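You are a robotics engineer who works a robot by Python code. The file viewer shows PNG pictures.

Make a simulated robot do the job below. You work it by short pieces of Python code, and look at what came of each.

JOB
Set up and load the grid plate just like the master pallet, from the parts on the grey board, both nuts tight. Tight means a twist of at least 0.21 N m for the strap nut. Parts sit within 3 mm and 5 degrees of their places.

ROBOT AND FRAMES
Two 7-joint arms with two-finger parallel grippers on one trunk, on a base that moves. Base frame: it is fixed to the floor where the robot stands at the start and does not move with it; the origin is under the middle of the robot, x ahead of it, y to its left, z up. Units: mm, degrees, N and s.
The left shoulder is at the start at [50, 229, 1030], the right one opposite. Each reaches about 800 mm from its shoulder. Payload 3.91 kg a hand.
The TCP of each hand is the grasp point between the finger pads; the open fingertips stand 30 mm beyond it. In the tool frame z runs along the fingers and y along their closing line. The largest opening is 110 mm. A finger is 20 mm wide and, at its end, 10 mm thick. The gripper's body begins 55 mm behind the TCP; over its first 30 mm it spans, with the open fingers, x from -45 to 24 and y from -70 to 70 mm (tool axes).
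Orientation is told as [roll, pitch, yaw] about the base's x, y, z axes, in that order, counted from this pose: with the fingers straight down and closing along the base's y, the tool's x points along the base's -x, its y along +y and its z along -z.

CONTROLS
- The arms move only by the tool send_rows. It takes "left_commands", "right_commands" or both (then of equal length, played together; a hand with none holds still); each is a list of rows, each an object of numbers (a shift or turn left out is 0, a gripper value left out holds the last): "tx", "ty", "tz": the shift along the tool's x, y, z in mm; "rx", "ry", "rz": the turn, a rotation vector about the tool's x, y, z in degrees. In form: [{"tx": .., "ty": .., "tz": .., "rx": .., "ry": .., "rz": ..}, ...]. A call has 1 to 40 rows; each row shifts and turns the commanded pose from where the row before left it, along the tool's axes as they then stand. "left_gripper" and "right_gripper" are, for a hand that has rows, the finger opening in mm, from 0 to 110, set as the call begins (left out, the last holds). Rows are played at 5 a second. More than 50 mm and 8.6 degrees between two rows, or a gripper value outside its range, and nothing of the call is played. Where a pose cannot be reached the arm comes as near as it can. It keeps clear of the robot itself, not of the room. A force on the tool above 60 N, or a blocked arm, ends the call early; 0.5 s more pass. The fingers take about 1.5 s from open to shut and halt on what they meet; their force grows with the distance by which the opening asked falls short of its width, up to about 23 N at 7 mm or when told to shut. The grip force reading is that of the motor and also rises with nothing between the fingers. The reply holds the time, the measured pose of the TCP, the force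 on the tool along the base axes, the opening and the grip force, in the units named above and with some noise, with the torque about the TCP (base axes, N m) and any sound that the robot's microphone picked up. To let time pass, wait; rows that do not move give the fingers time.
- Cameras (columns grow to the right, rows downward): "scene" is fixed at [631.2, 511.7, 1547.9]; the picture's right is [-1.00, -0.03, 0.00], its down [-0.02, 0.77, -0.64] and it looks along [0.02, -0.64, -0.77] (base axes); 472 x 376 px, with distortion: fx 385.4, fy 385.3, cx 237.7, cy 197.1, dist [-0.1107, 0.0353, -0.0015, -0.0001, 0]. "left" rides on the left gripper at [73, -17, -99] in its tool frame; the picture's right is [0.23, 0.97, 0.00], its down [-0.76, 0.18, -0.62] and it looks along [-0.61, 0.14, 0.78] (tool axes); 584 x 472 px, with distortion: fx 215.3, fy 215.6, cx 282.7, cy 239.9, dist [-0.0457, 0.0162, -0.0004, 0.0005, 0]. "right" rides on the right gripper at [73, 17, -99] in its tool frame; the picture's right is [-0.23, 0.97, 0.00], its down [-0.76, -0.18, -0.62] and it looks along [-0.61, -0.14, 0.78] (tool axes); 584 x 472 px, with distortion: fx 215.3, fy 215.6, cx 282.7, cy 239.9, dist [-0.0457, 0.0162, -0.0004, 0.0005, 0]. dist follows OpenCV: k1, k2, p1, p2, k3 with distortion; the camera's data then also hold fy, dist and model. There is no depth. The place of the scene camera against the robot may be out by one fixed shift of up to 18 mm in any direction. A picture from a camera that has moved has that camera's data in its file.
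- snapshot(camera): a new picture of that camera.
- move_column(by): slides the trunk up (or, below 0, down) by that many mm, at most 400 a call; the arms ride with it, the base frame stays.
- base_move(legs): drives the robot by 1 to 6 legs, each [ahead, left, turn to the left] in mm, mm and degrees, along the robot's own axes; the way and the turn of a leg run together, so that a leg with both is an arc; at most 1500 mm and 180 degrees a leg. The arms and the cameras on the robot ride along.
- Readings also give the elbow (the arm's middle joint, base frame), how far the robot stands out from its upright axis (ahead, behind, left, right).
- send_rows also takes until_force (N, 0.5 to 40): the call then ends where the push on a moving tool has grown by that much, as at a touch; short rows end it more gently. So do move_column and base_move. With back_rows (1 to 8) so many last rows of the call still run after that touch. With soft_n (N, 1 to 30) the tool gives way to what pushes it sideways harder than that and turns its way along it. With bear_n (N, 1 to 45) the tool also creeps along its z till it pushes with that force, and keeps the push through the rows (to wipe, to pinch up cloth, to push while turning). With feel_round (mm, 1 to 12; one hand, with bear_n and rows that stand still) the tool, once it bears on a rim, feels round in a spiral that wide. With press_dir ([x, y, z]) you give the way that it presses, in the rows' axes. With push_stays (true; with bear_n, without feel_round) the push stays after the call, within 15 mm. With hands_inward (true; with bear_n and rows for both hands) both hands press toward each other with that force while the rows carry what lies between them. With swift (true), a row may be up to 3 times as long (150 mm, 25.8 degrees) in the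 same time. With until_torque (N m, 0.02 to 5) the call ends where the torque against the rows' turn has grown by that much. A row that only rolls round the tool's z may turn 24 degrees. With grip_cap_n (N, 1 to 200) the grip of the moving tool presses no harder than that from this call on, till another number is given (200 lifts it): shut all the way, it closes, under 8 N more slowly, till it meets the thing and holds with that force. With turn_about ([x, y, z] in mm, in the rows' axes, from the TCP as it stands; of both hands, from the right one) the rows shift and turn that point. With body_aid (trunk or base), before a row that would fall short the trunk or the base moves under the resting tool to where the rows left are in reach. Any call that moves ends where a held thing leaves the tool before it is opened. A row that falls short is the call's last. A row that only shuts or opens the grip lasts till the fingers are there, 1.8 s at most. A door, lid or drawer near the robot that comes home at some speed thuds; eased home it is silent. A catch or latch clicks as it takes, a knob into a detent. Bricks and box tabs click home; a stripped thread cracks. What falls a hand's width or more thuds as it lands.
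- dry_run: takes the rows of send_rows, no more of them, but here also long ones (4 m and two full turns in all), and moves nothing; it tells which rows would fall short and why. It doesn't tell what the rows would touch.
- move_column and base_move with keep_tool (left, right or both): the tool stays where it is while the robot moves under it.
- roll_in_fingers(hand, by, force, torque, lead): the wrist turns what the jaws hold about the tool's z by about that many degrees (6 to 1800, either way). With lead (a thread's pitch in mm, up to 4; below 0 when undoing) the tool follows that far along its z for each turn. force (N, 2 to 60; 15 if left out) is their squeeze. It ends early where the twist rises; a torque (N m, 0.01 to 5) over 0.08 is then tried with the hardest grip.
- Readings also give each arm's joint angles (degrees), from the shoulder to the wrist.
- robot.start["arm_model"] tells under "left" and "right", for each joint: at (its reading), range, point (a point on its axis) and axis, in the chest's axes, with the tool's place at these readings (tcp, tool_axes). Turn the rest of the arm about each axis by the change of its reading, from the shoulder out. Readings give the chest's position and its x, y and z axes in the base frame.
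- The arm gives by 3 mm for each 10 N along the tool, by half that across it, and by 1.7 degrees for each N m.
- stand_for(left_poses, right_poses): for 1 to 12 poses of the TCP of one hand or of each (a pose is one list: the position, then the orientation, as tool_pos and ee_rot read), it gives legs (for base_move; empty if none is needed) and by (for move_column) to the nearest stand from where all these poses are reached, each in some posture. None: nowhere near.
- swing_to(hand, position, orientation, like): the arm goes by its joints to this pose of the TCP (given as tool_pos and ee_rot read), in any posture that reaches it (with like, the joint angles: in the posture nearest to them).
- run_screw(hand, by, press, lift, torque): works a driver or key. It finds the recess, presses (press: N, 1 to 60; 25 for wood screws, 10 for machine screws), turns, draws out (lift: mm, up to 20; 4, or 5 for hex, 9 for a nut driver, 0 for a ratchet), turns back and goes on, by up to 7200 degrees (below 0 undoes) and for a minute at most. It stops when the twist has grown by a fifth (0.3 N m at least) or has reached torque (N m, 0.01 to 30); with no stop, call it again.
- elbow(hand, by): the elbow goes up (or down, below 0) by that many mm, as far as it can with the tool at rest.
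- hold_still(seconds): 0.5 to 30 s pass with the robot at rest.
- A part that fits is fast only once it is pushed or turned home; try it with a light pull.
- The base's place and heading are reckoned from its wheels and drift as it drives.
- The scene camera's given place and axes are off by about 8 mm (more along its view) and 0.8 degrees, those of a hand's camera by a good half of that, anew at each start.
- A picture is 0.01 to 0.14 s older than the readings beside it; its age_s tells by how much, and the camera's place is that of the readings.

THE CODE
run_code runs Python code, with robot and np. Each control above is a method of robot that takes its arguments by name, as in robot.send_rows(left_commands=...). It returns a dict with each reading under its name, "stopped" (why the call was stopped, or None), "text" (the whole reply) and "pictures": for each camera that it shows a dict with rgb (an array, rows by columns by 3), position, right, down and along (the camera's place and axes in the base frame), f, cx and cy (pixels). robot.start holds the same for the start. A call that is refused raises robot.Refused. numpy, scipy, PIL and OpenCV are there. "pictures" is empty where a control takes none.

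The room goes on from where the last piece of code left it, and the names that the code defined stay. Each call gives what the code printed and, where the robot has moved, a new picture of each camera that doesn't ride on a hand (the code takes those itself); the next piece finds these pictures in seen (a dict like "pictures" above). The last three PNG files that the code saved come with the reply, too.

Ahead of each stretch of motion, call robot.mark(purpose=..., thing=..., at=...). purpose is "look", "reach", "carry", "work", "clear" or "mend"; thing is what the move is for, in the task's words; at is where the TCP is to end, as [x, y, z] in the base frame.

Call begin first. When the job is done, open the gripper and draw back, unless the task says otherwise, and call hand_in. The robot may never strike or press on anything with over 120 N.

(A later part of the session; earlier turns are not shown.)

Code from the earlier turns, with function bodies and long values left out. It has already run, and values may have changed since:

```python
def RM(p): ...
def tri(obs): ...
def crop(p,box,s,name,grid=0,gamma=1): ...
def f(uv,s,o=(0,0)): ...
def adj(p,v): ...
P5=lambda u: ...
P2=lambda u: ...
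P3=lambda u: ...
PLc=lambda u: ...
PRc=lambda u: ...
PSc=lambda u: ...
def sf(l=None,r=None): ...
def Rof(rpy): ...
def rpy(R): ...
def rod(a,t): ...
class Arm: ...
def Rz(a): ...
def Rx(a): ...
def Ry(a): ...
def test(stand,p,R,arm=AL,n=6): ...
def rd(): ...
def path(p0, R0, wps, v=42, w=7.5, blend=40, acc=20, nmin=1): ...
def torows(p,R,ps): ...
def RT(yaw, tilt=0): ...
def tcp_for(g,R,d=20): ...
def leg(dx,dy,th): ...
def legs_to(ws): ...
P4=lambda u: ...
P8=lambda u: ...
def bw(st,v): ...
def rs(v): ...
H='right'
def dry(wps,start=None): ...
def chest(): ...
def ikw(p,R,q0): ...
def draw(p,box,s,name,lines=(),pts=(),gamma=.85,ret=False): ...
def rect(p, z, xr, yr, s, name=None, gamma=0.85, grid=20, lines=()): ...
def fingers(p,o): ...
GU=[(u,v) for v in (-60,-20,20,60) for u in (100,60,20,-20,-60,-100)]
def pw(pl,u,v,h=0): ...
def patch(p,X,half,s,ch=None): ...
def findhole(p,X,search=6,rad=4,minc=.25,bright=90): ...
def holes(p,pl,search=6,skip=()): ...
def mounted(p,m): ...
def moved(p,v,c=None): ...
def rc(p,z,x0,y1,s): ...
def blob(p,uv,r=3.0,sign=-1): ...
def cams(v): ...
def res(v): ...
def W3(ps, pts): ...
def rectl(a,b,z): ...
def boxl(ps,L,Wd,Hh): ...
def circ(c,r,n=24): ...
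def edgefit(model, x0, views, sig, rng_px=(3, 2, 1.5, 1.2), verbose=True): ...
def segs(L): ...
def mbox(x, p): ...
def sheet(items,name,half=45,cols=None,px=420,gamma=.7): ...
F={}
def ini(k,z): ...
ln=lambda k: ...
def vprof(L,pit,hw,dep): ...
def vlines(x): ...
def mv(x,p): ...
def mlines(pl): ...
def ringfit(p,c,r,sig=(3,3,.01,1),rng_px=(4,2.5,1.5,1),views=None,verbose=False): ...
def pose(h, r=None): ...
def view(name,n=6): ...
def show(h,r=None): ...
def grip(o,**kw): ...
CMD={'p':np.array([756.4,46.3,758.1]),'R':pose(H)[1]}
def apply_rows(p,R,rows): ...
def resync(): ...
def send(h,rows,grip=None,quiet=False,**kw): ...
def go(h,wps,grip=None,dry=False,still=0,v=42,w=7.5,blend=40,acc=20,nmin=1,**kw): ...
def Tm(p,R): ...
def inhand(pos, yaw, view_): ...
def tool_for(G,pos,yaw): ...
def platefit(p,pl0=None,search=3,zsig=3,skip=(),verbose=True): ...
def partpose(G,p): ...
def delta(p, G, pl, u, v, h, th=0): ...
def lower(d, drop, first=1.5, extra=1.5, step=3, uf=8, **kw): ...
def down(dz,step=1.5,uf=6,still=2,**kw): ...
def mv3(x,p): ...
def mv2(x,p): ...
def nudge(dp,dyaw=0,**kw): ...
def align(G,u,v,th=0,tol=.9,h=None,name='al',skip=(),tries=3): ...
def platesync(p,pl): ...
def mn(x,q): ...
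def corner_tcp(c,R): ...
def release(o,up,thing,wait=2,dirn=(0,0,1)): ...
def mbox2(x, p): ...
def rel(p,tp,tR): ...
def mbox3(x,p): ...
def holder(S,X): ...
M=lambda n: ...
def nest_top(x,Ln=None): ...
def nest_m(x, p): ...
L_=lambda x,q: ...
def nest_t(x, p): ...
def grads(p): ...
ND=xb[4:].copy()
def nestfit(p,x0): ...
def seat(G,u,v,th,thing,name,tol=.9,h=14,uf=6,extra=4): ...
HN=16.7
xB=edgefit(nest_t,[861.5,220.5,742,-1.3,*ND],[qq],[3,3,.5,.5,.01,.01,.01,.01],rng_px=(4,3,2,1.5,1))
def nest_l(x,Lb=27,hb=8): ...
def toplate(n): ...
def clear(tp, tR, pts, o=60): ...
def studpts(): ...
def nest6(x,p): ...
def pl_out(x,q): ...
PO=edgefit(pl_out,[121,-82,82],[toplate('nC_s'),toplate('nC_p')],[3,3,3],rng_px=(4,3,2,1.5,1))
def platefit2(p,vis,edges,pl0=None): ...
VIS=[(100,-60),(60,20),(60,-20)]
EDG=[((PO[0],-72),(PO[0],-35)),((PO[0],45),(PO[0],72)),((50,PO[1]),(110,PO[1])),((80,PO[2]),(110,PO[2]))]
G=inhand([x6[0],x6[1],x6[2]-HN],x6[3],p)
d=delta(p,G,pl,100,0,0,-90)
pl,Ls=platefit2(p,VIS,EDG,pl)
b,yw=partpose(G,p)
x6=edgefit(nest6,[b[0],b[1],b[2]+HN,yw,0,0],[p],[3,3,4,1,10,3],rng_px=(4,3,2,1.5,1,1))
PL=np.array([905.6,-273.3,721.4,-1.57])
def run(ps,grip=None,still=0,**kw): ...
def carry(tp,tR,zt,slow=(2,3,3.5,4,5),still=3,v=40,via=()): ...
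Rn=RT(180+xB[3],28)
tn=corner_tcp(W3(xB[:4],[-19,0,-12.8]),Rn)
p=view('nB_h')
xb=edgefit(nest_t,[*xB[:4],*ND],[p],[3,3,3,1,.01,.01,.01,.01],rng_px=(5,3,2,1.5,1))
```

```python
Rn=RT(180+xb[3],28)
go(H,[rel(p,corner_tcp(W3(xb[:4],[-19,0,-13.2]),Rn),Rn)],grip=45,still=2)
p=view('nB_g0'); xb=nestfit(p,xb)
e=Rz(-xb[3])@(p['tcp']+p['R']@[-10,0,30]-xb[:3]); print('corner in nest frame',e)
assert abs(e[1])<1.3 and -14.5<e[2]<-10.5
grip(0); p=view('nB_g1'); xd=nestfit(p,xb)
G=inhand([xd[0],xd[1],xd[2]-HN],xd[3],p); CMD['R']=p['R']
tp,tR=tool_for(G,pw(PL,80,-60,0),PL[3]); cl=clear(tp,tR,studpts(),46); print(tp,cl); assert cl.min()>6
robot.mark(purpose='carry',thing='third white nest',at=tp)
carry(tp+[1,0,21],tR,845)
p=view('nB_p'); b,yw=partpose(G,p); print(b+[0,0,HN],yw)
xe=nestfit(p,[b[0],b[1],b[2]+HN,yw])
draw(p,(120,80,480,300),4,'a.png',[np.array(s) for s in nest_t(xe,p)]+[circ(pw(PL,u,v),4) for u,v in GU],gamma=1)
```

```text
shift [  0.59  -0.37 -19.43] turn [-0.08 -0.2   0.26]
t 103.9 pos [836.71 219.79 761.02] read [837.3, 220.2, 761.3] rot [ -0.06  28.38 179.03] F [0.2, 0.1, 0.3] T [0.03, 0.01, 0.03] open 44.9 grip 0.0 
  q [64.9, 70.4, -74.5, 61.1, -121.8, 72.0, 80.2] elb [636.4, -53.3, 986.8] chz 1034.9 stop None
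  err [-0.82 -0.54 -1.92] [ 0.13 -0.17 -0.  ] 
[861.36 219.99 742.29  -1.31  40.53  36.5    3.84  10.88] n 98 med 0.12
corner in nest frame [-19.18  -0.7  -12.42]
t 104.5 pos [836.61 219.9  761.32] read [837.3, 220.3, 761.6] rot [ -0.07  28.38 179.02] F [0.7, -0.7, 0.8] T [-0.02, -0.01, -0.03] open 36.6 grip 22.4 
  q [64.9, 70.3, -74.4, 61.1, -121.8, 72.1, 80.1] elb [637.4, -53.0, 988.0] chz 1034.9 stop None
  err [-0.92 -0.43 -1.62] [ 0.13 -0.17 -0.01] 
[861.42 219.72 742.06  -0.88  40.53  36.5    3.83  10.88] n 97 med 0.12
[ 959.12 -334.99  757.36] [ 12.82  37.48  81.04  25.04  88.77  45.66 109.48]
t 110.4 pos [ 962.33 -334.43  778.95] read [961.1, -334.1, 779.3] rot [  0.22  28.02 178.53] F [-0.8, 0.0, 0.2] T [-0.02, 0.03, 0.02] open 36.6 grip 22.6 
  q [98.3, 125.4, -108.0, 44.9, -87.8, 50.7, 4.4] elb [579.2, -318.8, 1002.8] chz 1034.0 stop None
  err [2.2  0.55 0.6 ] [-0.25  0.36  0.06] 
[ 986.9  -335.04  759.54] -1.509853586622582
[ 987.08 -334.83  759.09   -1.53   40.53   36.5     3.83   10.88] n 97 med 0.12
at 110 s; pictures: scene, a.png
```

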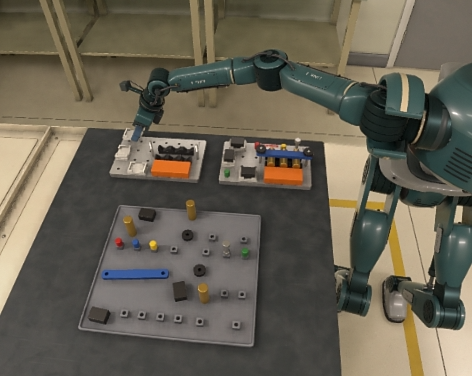

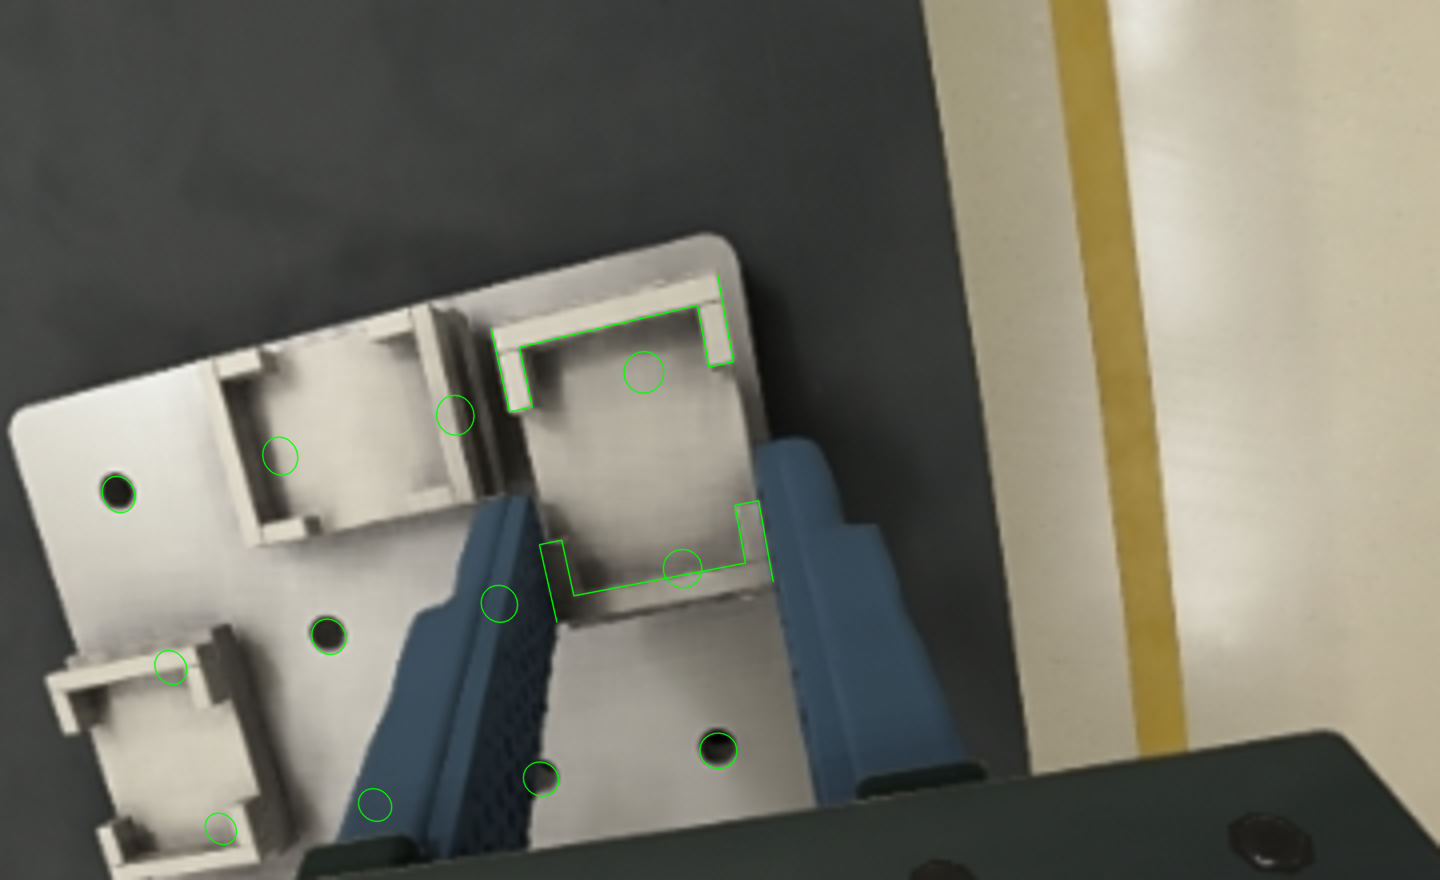

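```python
def align(G,u,v,th=0,tol=.9,h=None,name='al',tries=3,fit=None):
    for i in range(tries):
        p=view(name+str(i)); pl=fit(p) if fit else platefit(p); d=delta(p,G,pl,u,v,0,th); e=d[0]-CMD['p']
        if np.hypot(e[0],e[1])<tol or i==tries-1: return d,p,pl
        z=CMD['p'][2] if h is None else min(CMD['p'][2],d[0][2]+h)
        go(H,[([d[0][0],d[0][1],z],d[1])],still=2,quiet=True)
def seat(G,u,v,th,thing,name,tol=.9,h=14,uf=6,extra=4,fit=None):
    d,p,pl=align(G,u,v,th,tol=tol,h=h,name=name+'_al',fit=fit)
    robot.mark(purpose='work',thing=thing,at=d[0])
    lower(d,0,first=1,extra=extra,uf=uf)
    p=view(name+'_s'); pl=fit(p) if fit else platefit(p); delta(p,G,pl,u,v,0,th)
    return p,pl
VIS=[(100,60),(60,20),(20,-60)]; EDG=[((PO[0],-72),(PO[0],-35)),((PO[0],40),(PO[0],72)),((95,PO[1]),(112,PO[1])),((80,PO[2]),(110,PO[2]))]
fit=lambda q: platefit2(q,VIS,EDG)[0]
G=inhand([xe[0],xe[1],xe[2]-HN],xe[3],p)
p,pl=seat(G,80,-60,0,'third white nest','nB',fit=fit)
b,yw=partpose(G,p); xe=nestfit(p,[b[0],b[1],b[2]+HN,yw]); print('top in plate frame',Rz(-pl[3])@(xe[:3]-pl[:3]),xe[3]-pl[3])
draw(p,(100,80,460,300),4,'a.png',[np.array(s) for s in nest_t(xe,p)]+platefit2(p,VIS,EDG)[1],gamma=1)
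```

```text
[ 906.38 -273.32  721.53   -1.57] n 89 med 0.11
  shift [ -2.36  -0.64 -20.85] turn [ 0.    0.   -0.04]
[ 905.71 -272.82  721.26   -1.66] n 91 med 0.12
  shift [  0.46  -0.85 -13.53] turn [-0.   -0.01 -0.06]
[ 906.34 -272.85  721.94   -1.54] n 90 med 0.12
  shift [  0.64   1.56 -13.05] turn [-0.09  0.09  0.  ]
t 113.5 pos [ 960.7  -334.08  765.32] read [960.6, -334.5, 765.1] rot [  0.33  28.35 178.36] F [-0.1, -0.1, -0.4] T [-0.06, 0.01, -0.01] open 36.6 grip 23.0 
  q [99.9, 125.7, -110.6, 45.2, -87.9, 48.8, 5.0] elb [577.8, -321.0, 997.8] chz 1034.0 stop stopped in row 5 (right hand): the force on the tool changed by as much as was asked; the commanded pose now lies on the row's line, as far along as the tool got
  NOTE ["stopped in row 5 (right hand): the force on the tool changed by as much as was asked; the commanded pose now lies on the row's line, as far along as the tool got"]
  err [0. 0. 0.] [0. 0. 0.] resynced
[ 906.77 -272.77  721.36   -1.68] n 94 med 0.12
  shift [-0.47 -0.55 -7.4 ] turn [0.1  0.33 0.07]
[ 985.57 -334.65  745.71   -1.79   40.53   36.5     3.83   10.88] n 92 med 0.12
top in plate frame [ 80.59 -59.54  24.35] -0.1074945069162494
[ 906.77 -272.77  721.36   -1.68] n 94 med 0.12
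at 113 s; pictures: scene, a.png
```

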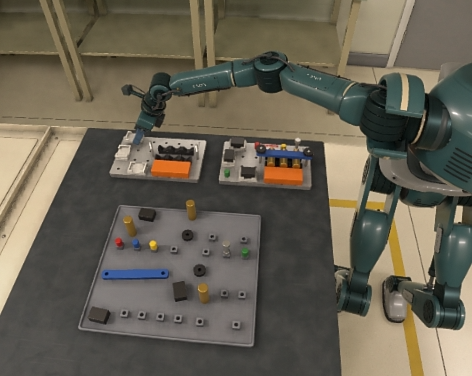

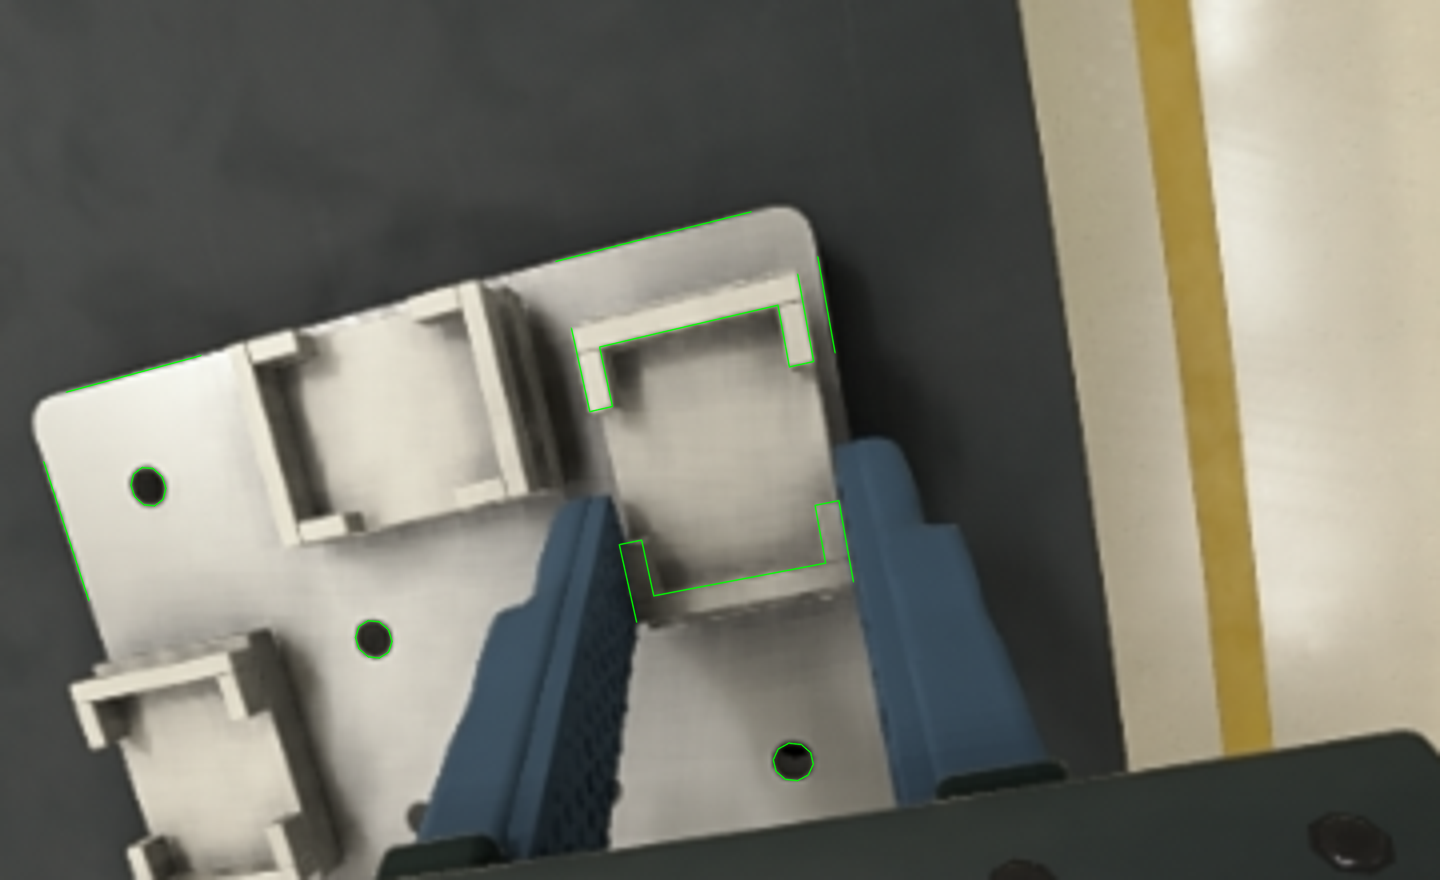

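```python
robot.mark(purpose='work',thing='third white nest',at=CMD['p']-[0,0,7.5])
d=delta(p,G,pl,80,-60,0)
lower(d,0,first=0,extra=3,uf=6,step=2.5)
p=view('nB_s'); pl=fit(p); d=delta(p,G,pl,80,-60,0)
b,yw=partpose(G,p); xe=nestfit(p,[b[0],b[1],b[2]+HN,yw]); print('top in plate frame',Rz(-pl[3])@(xe[:3]-pl[:3]),xe[3]-pl[3])
draw(p,(100,80,460,300),4,'a.png',[np.array(s) for s in nest_t(xe,p)],gamma=1)
```

```text
shift [-0.47 -0.55 -7.4 ] turn [0.1  0.33 0.07]
t 115.2 pos [ 961.14 -334.67  757.33] read [959.5, -335.2, 757.0] rot [  0.31  28.34 178.42] F [1.6, -0.4, 2.8] T [0.07, -0.22, -0.04] open 36.6 grip 23.0 
  q [101.5, 125.5, -112.3, 44.3, -87.7, 48.0, 4.4] elb [574.6, -319.1, 995.5] chz 1034.1 stop None
  err [ 0.92 -0.03  2.41] [-0.09 -0.31  0.  ] 
[ 907.66 -273.44  721.72   -1.59] n 97 med 0.12
  shift [ 0.07 -0.55  0.96] turn [0.08 0.31 0.09]
[ 985.97 -335.23  737.84   -1.78   40.53   36.5     3.83   10.88] n 93 med 0.12
top in plate frame [ 79.99 -59.58  16.12] -0.18328151759699374
at 115 s; pictures: scene, a.png
```

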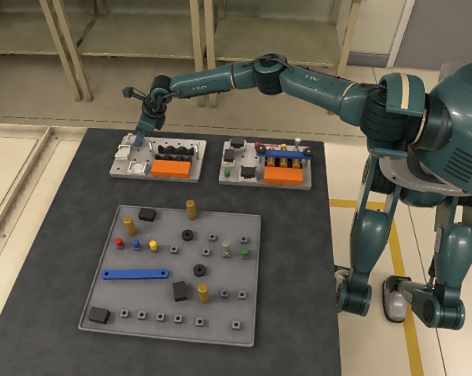

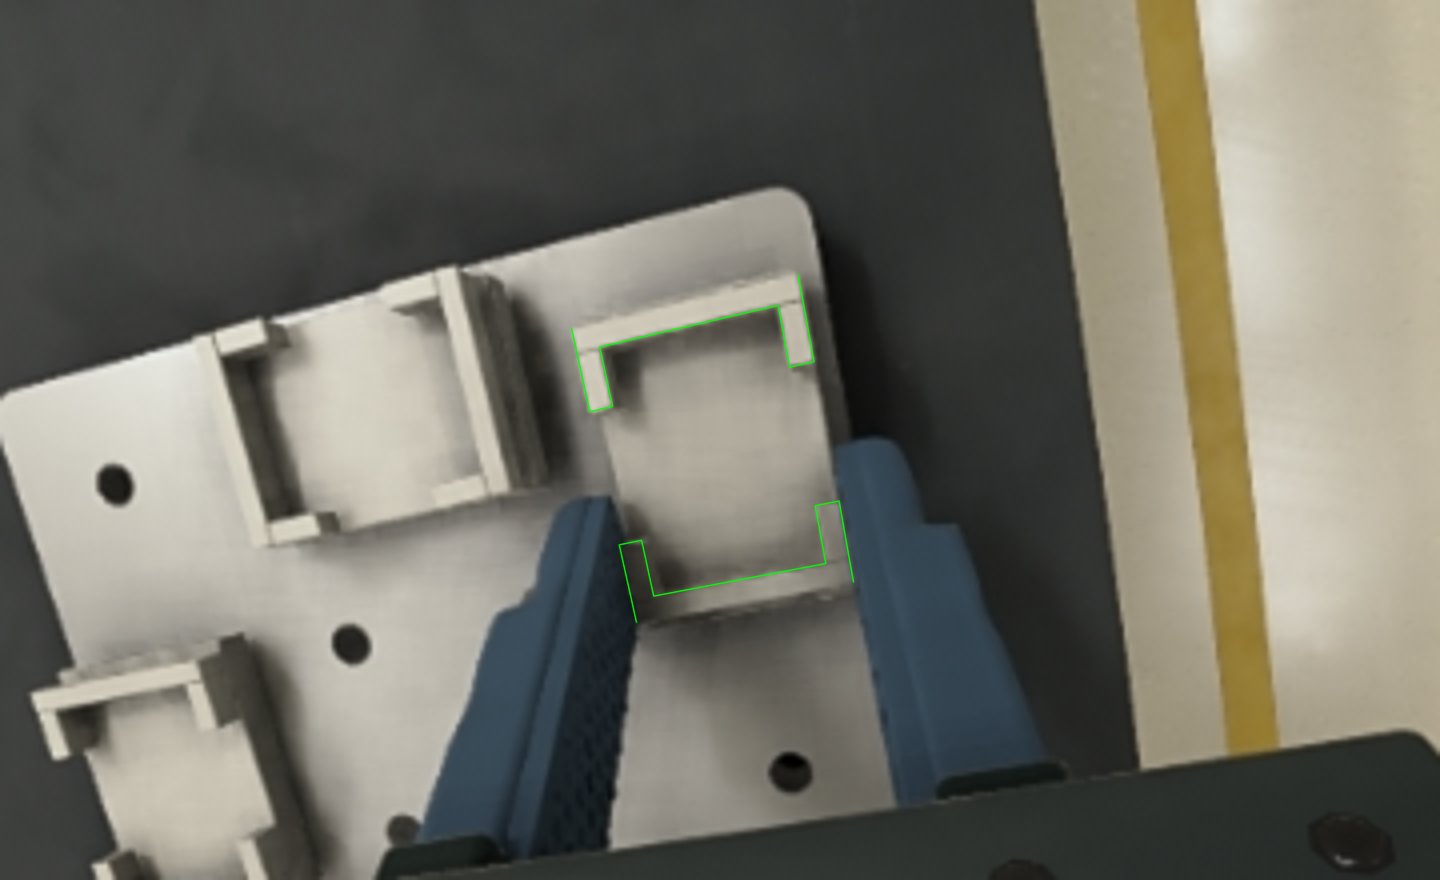

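```python
def blk_m(x,p):  # x,y,ztop,yaw,L,W,H: top face and the visible sides' outlines
    a,b,h=x[4]/2,x[5]/2,x[6]; out=segs(W3(x[:4],rectl(a,b,0)))
    for s in p.get('sides',()):
        if s[1]=='x': u=a if s[0]=='+' else -a; out+=segs(W3(x[:4],[[u,-b,0],[u,-b,-h],[u,b,-h],[u,b,0]]))
        else: v=b if s[0]=='+' else -b; out+=segs(W3(x[:4],[[-a,v,0],[-a,v,-h],[a,v,-h],[a,v,0]]))
    return out
def withsides(q,x,m=12):
    l=Rz(-x[3])@(q['position']-np.array(x[:3])); s=[]
    if abs(l[0])>20+m: s.append('+x' if l[0]>0 else '-x')
    if abs(l[1])>14+m: s.append('+y' if l[1]>0 else '-y')
    return dict(q,sides=s)
BK={'blkA':([884,-53.5,731.5,-6,40,28,18],['or_p','or_p3','nC_p','ov']),'blkB':([764,159,731.5,105,40,28,18],['or_h','nA_h','nC_h','vB_h']),'blkC':([937,231,731.5,-8,40,28,18],['nB_h','nB_g0','ov'])}
items=[]
for k,(x0,ns) in BK.items():
    print(k); xs=[]
    for n in ns:
        q=withsides(M(n),x0); x=edgefit(blk_m,x0,[q],[3,3,.01,3,1,1,1],rng_px=(4,3,2,1.5,1)); xs.append(x); items.append((q,x[:3],[np.array(s) for s in blk_m(x,q)]))
    F[k]=np.median(xs,0)
sheet(items,'a.png',half=36,px=360,cols=4)
x=F['blkC']
for t in (32,36,40):
    R_=RT(180+x[3],t); tc=corner_tcp(W3(x[:4],[-5,0,-12]),R_); print(t,np.linalg.norm(tc-190*R_[:,2]-[338,-125,1030]),end=' ')
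    go(H,[(CMD['p']+[0,0,80],CMD['R']),(tc+[0,0,70],R_),(tc,R_)],dry=True)
```

```text
blkA
[887.12 -52.26 731.5   -7.78  39.82  27.09  19.46] n 81 med 0.12
[886.29 -52.65 731.5   -7.52  40.    27.2   19.61] n 95 med 0.12
[885.38 -51.76 731.5   -8.01  37.7   27.18  19.41] n 76 med 0.11
[886.21 -53.86 731.5   -7.84  39.19  29.06  22.17] n 56 med 0.13
blkB
[765.86 157.51 731.5  105.5   39.    26.82  20.41] n 128 med 0.11
[766.8  158.08 731.5  105.62  39.34  26.18  21.09] n 100 med 0.08
[765.11 158.59 731.5  105.84  42.87  26.51  -0.06] n 103 med 0.08
[764.45 159.47 731.5  105.39  39.64  27.66  19.63] n 84 med 0.1
blkC
[939.45 231.41 731.5   -7.54  38.74  26.2   21.2 ] n 127 med 0.14
[938.08 230.08 731.5   -7.77  38.72  26.11  20.72] n 137 med 0.14
[938.4  233.87 731.5   -7.8   39.56  30.33  18.97] n 71 med 0.15
32 625.0729457011878 19 right hand would fall short: row 17, 18 (row 17: the arm is stretched; short by 11.0 mm and 0.0 degrees; the last pose is in reach with the trunk moved by -100.0 mm; with body_aid the robot looks for a place from which the rows are in reach)
36 617.6360996018831 19 right hand would fall short: row 18 (row 18: the arm is stretched; short by 6.0 mm and 0.0 degrees; the last pose is in reach with the trunk moved by -50.0 mm; with body_aid the robot looks for a place from which the rows are in reach)
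40 611.0880543006103 19 every row is in reach
at 115 s; pictures: scene, a.png
```

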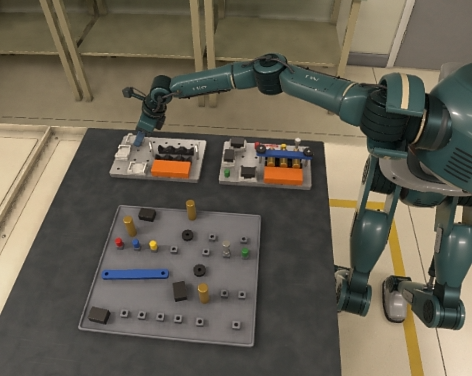

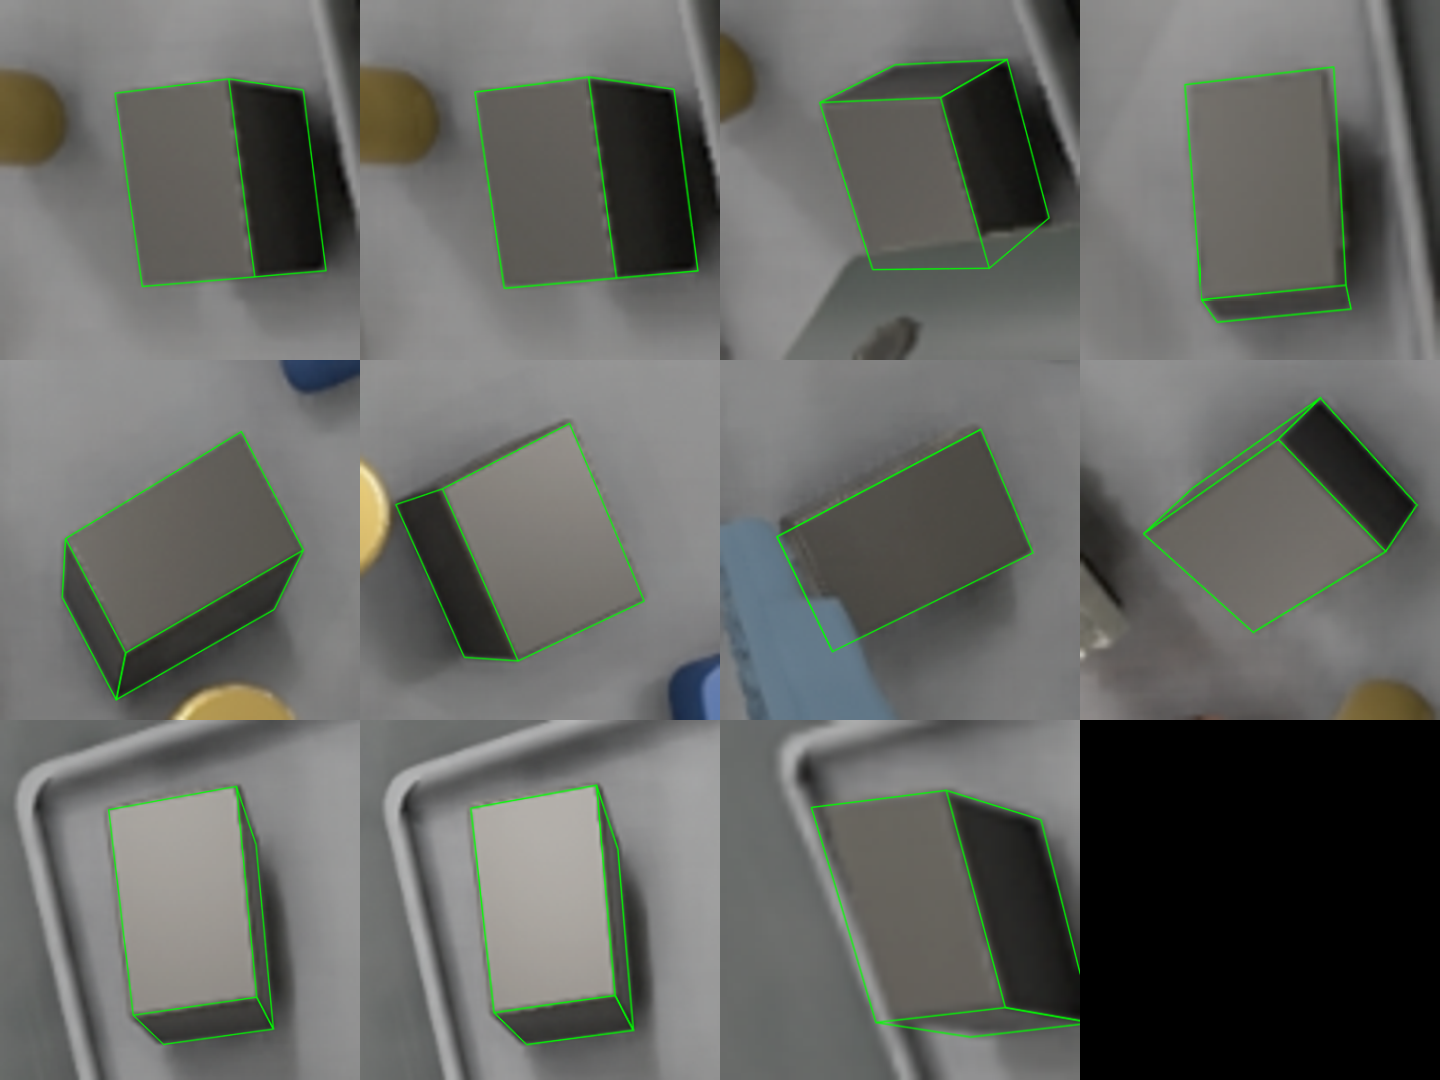

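```python
CMD['R']=p['R']
release(44,36,'third white nest')
p=view('nests'); VIS=[(100,60),(60,20),(20,-60)]; pl=fit(p)
NP={}
for k,(u,v,t) in {'n1':(80,-60,0),'n2':(100,0,90),'n3':(40,60,0)}.items():
    x=edgefit(nest_t,[*pw(pl,u,v,16.2),pl[3]+t,*ND],[p],[2,2,.01,1,.01,.01,.01,.01],rng_px=(1.5,1.2,1)); NP[k]=np.r_[(Rz(-pl[3])@(x[:3]-pl[:3]))[:2],x[3]-pl[3]]; print(k,NP[k])
    F[k]=x
draw(p,(120,80,480,300),4,'b.png',[np.array(s) for k in NP for s in nest_t(F[k],p)],gamma=1)
BD=[39.2,27,20]
x=np.array([886,-53,733,-7.8,*BD]); Rb=RT(180+x[3],28); tb=corner_tcp(W3(x[:4],[-4,0,-11]),Rb)
robot.mark(purpose='reach',thing='black block',at=tb)
go(H,[(CMD['p']+[-5,10,38],CMD['R']),(tb+[5,-15,72],Rb),(tb+[0,0,22],Rb)],grip=42,still=2,blend=28)
p=view('bA_h'); xb=edgefit(blk_m,x,[p],[3,3,.01,2,1,1,.01],rng_px=(5,3,2,1.5,1))
draw(p,(160,60,420,290),4,'a.png',[np.array(s) for s in blk_m(xb,p)]+fingers(p,42),gamma=.7)
```

```text
[ 906.93 -272.9   721.66   -1.58] n 84 med 0.11
[ 985.12 -334.8   737.87   -1.55   40.53   36.5     3.83   10.88] n 77 med 0.12
n1 [ 79.86 -59.73   0.03]
[1006.42 -276.62  737.87   88.31   40.53   36.5     3.83   10.88] n 71 med 0.14
n2 [99.55 -0.98 89.88]
[ 948.57 -215.13  737.86   -1.24   40.53   36.5     3.83   10.88] n 60 med 0.11
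n3 [40.03 58.89  0.33]
t 120.1 pos [875.12 -52.18 777.44] read [874.5, -51.7, 778.6] rot [ -0.13  27.42 172.4 ] F [-0.6, 0.1, -0.1] T [0.03, 0.02, 0.01] open 42.2 grip 0.0 
  q [73.7, 112.3, -98.0, 88.4, -111.8, 57.8, 77.5] elb [616.5, -259.4, 1060.9] chz 1035.6 stop None
  err [-1.72 -0.44  2.26] [0.2  0.56 0.26] 
[886.71 -54.48 733.    -7.92  39.48  28.07  20.  ] n 77 med 0.12
at 120 s; pictures: scene, b.png, a.png
```

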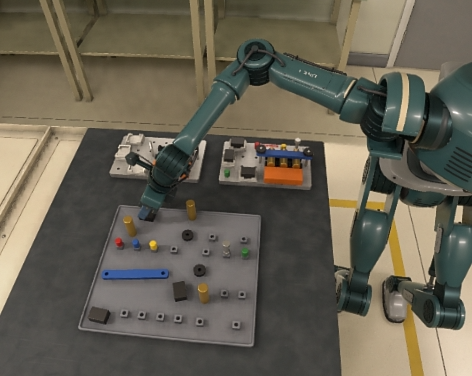

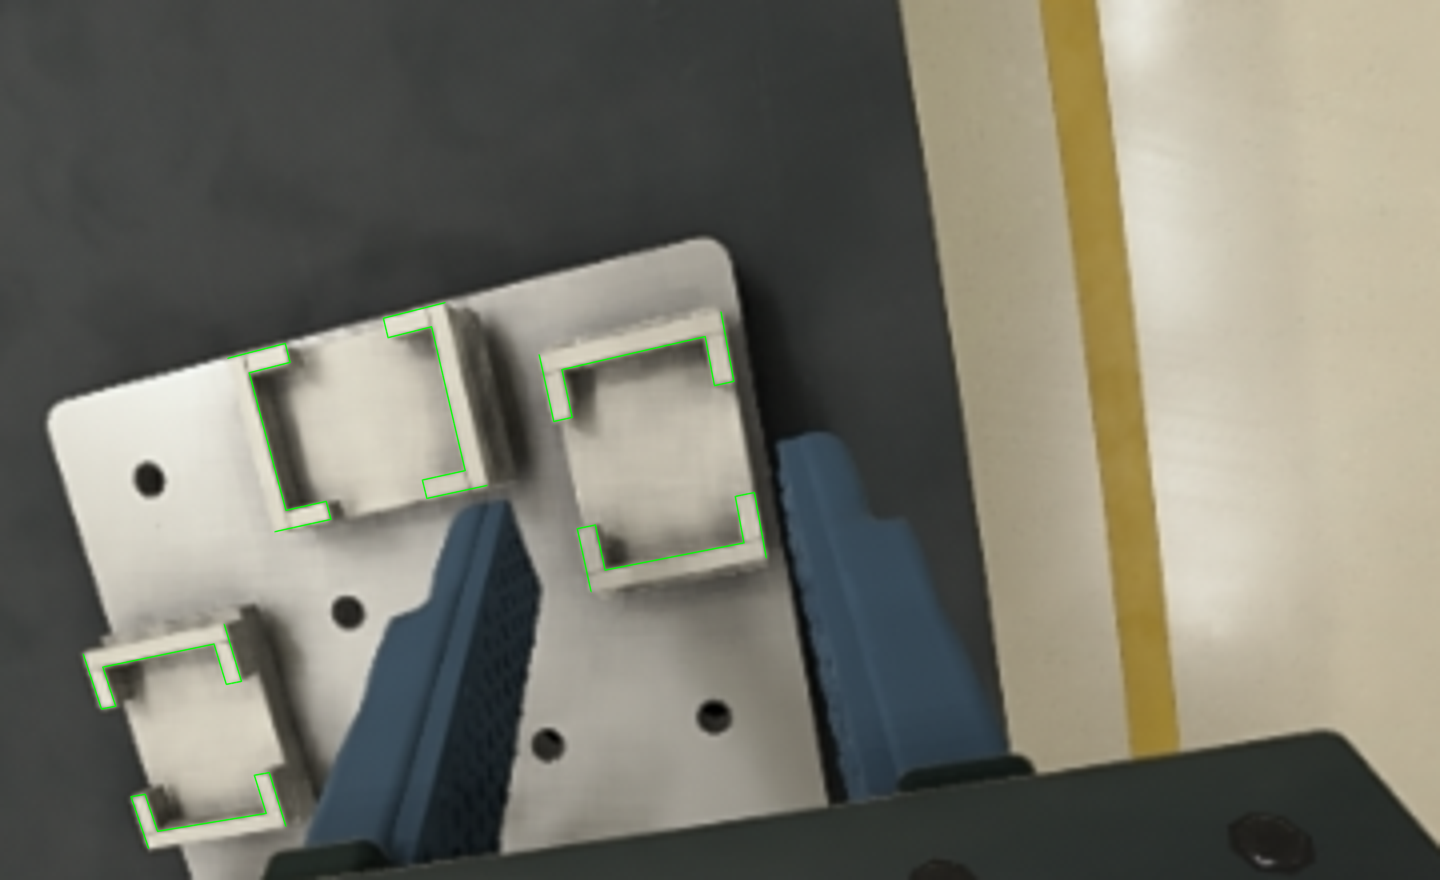

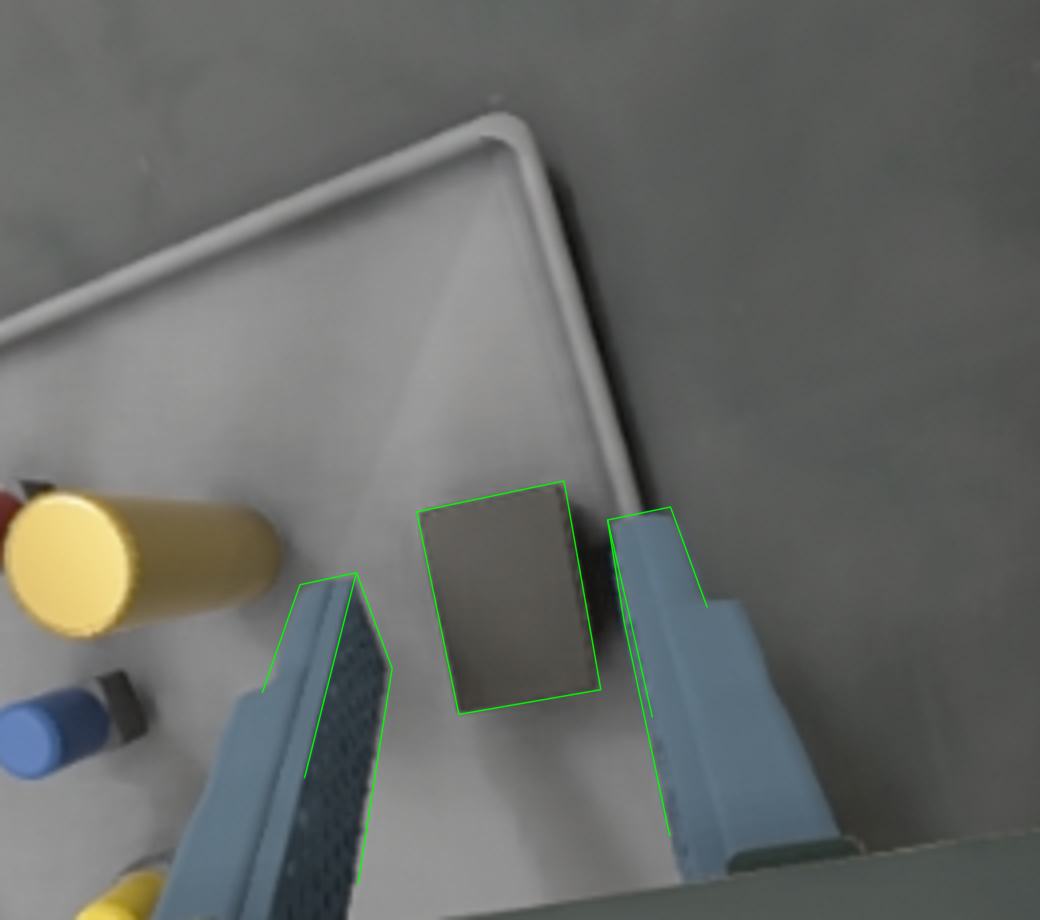

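```python
Rb=RT(180+xb[3],28)
go(H,[rel(p,corner_tcp(W3(xb[:4],[-4,.4,-10.5]),Rb),Rb)],grip=36,still=1,quiet=True)
grip(0)
p=view('bA_g1')
def blk_sil(x,p):
    # top face, but on the camera's side the outline is the bottom edge
    a,b,h=x[4]/2,x[5]/2,x[6]; return segs(W3(x[:4],rectl(a,b,0)))
xd=edgefit(blk_m,[*xb[:4],39.2,27,20],[p],[3,3,3,2,.3,.3,.01],rng_px=(4,3,2,1.5,1))
print('corner in block frame',Rz(-xd[3])@(p['tcp']+p['R']@[-10,0,30]-xd[:3]))
draw(p,(235,150,335,260),9,'a.png',[np.array(s) for s in blk_m(xd,p)],gamma=.6)
```

```text
shift [  2.48  -0.63 -23.76] turn [-0.2  -0.56 -0.38]
t 121.6 pos [876.57 -53.   754.39] read [877.1, -51.6, 754.8] rot [  0.15  27.96 172.3 ] F [0.5, 0.5, 0.4] T [0.01, 0.02, 0.02] open 27.6 grip 22.9 
  q [72.6, 110.0, -101.7, 86.4, -112.9, 53.8, 80.4] elb [621.3, -248.2, 1059.8] chz 1035.6 stop None
  err [-2.76 -0.63  2.97] [0.07 0.62 0.41] 
[885.18 -53.9  733.88  -8.17  39.34  26.81  20.  ] n 82 med 0.19
corner in block frame [ -3.41  -0.37 -10.68]
at 122 s; pictures: scene, a.png
```

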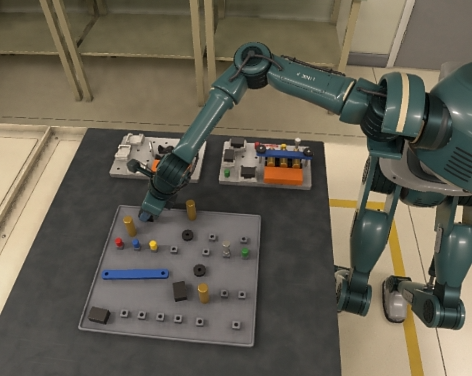

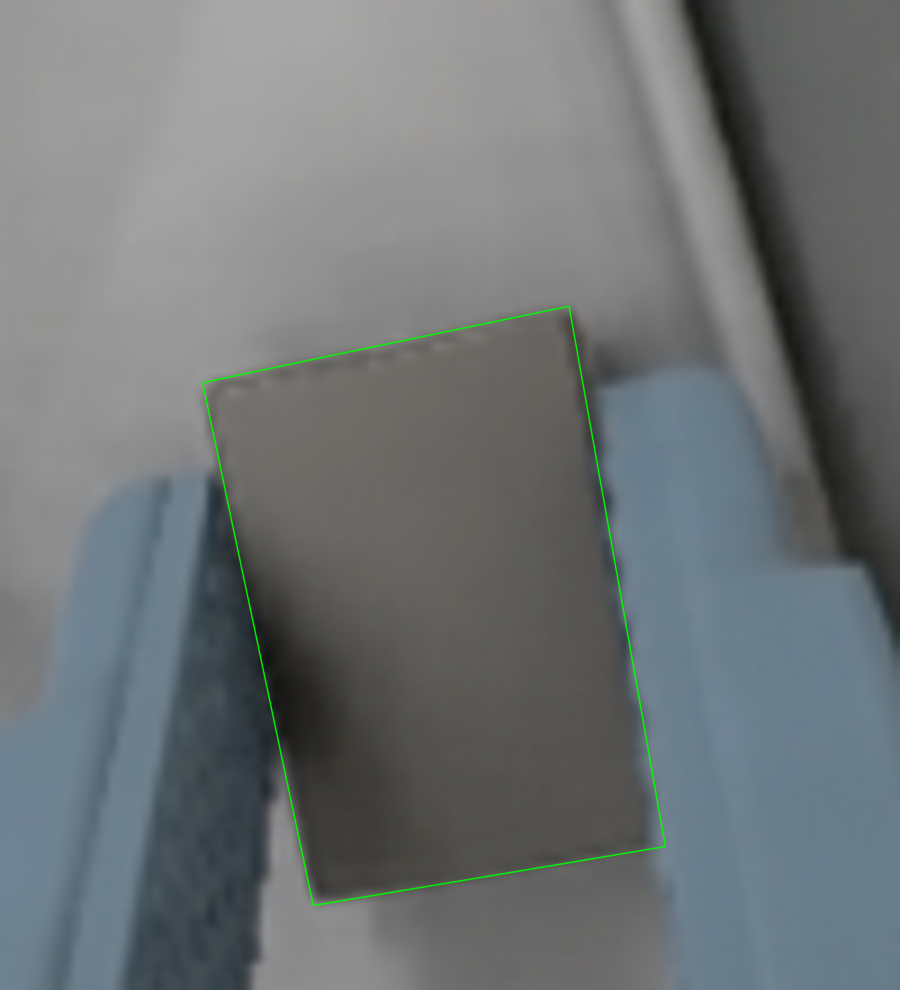

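```python
resync()
G=inhand([xd[0],xd[1],xd[2]-20],rpy(p['R'])[2]-180,p); G[1,3]=-.3
tp,tR=tool_for(G,pw(PL,79.9,-59.7,8),PL[3]); cl=clear(tp,tR,studpts(),40); print(tp,cl); assert cl.min()>6
robot.mark(purpose='carry',thing='black block',at=tp)
carry(tp+[0,0,15],tR,835,slow=(4,))
p=view('bA_p'); pl,Ls=platefit2(p,VIS,EDG); b,yw=partpose(G,p); print(b+[0,0,20],yw)
xe=edgefit(blk_m,[b[0],b[1],b[2]+20,yw,*xd[4:]],[p],[3,3,.01,2,.3,.3,.01],rng_px=(2,1.5,1))
d=delta(p,G,pl,79.9,-59.7,8)
draw(p,(120,80,480,300),4,'a.png',Ls+[np.array(s) for s in blk_m(xe,p)]+[(np.array(s),(255,0,255)) for s in nest_t([*pw(pl,79.9,-59.7,16.2),pl[3],*ND],p)],gamma=.9)
```

```text
[ 975.18 -335.12  769.91] [ 28.68  38.45  84.68  42.47  94.22  60.75 126.68]
t 125.3 pos [ 975.19 -335.18  783.78] read [973.9, -335.7, 782.8] rot [ -0.    28.12 177.97] F [-0.5, 0.7, -1.8] T [-0.01, 0.02, 0.01] open 27.6 grip 22.9 
  q [98.2, 121.5, -108.5, 37.8, -83.7, 51.4, 0.4] elb [589.9, -306.9, 1002.0] chz 1030.4 stop None
  err [ 0.   -0.06 -1.13] [ 0.13 -0.16 -0.38] 
[ 906.49 -271.9   722.36   -1.64] n 85 med 0.12
[ 983.95 -335.19  763.29] -1.9515827828376862
[ 983.91 -335.09  763.29   -2.25   39.22   26.69   20.  ] n 80 med 0.11
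  shift [  0.81   1.37 -12.91] turn [-0.13  0.16  0.31]
at 125 s; pictures: scene, a.png
```

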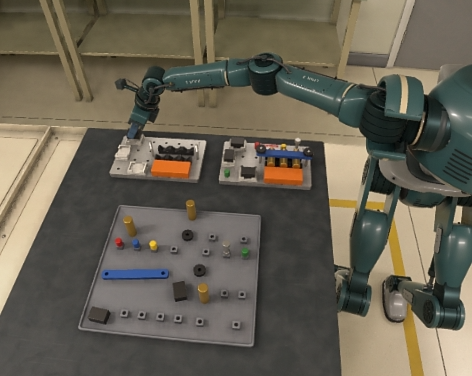

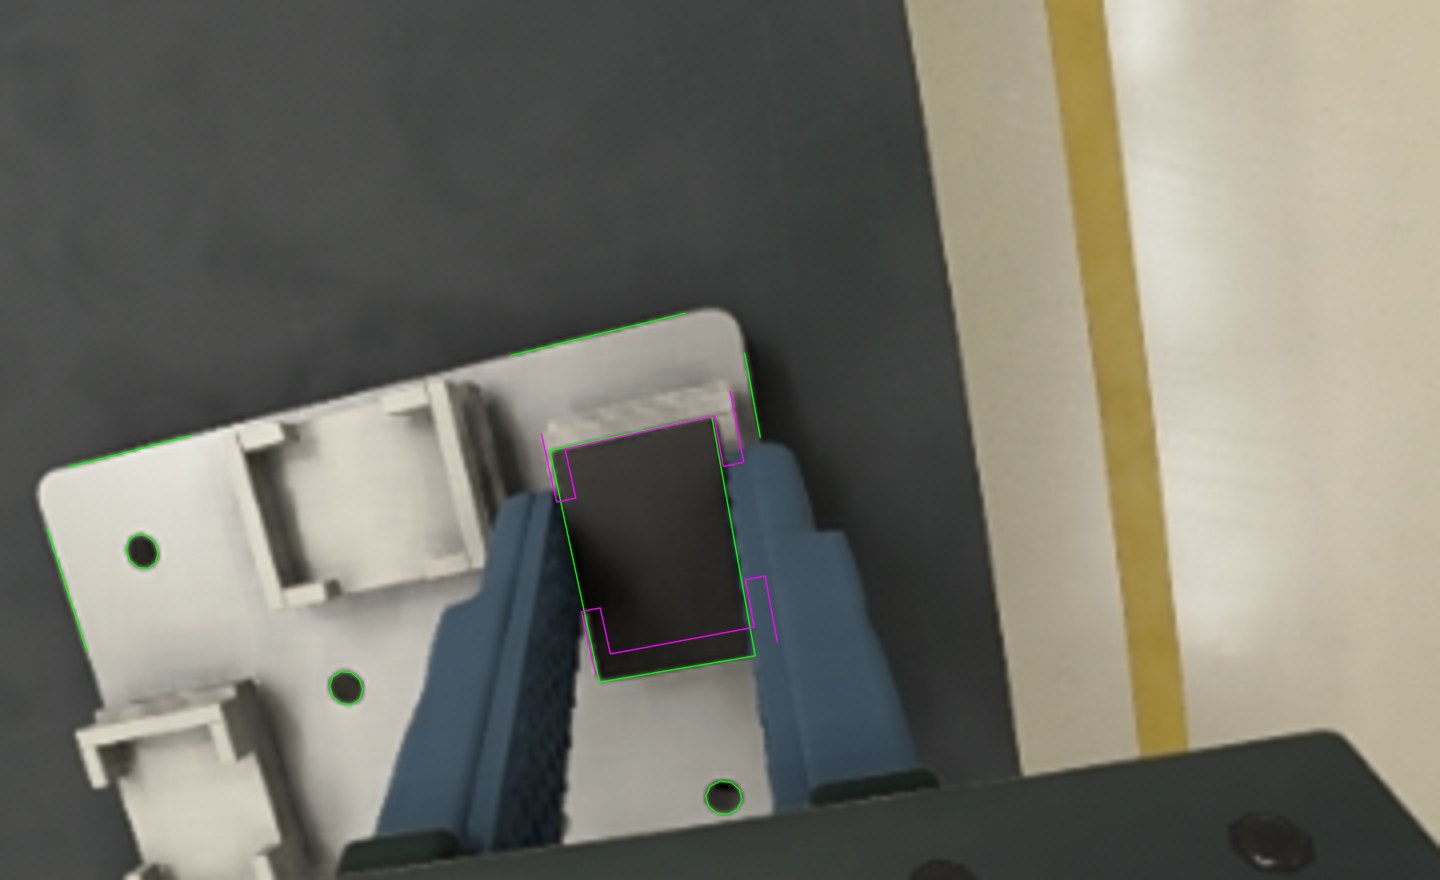

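```python
def seat2(G,u,v,th,h0,hin,thing,name,fit,d,uf=5,extra=3.5,tries=3):
    # h0: height of the part's bottom when home; hin: way it must sink once it is at the rim
    robot.mark(purpose='work',thing=thing,at=d[0])
    if np.hypot(*(d[0]-CMD['p'])[:2])>.7:
        go(H,[([d[0][0],d[0][1],min(CMD['p'][2],d[0][2]+hin+3)],d[1])],still=2,quiet=True)
        p=view(name+'_a'); pl=fit(p); d=delta(p,G,pl,u,v,h0,th)
    for i in range(tries):
        r=lower(d,0,first=(1 if i==0 else 0),extra=extra,uf=uf,step=2.5,quiet=True)
        p=view(name+'_s'); pl=fit(p); d=delta(p,G,pl,u,v,h0,th); left=CMD['p'][2]-d[0][2]
        print('  try',i,'stopped' if r['stopped'] else 'ran out','F',r['right_force'],'left',round(left,1))
        if left<3: break
    return p,pl,left
p,pl,left=seat2(G,79.9,-59.7,0,8,8,'black block','bA',fit,d,tries=2)
b,yw=partpose(G,p); xe=edgefit(blk_m,[b[0],b[1],b[2]+20,yw,39.2,26.7,20],[p],[3,3,3,2,.01,.01,.01],rng_px=(2,1.5,1)); print('top in plate frame',Rz(-pl[3])@(xe[:3]-pl[:3]),xe[3]-pl[3])
draw(p,(120,80,480,300),4,'a.png',[np.array(s) for s in blk_m(xe,p)],gamma=.9)
```

```text
[ 905.8  -274.38  721.45   -1.63] n 86 med 0.12
  shift [  0.46   0.1  -11.65] turn [ 0.08 -0.17 -0.13]
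[ 905.32 -272.89  721.17   -1.62] n 85 med 0.12
  shift [-1.03 -0.19 -0.4 ] turn [-0.1  -0.2  -0.12]
  try 0 stopped F [0.1, -0.5, 0.5] left 0.4
[ 984.43 -334.43  749.49   -1.79   39.2    26.7    20.  ] n 83 med 0.12
top in plate frame [ 80.82 -59.27  28.32] -0.165302347510502
at 128 s; pictures: scene, a.png
```

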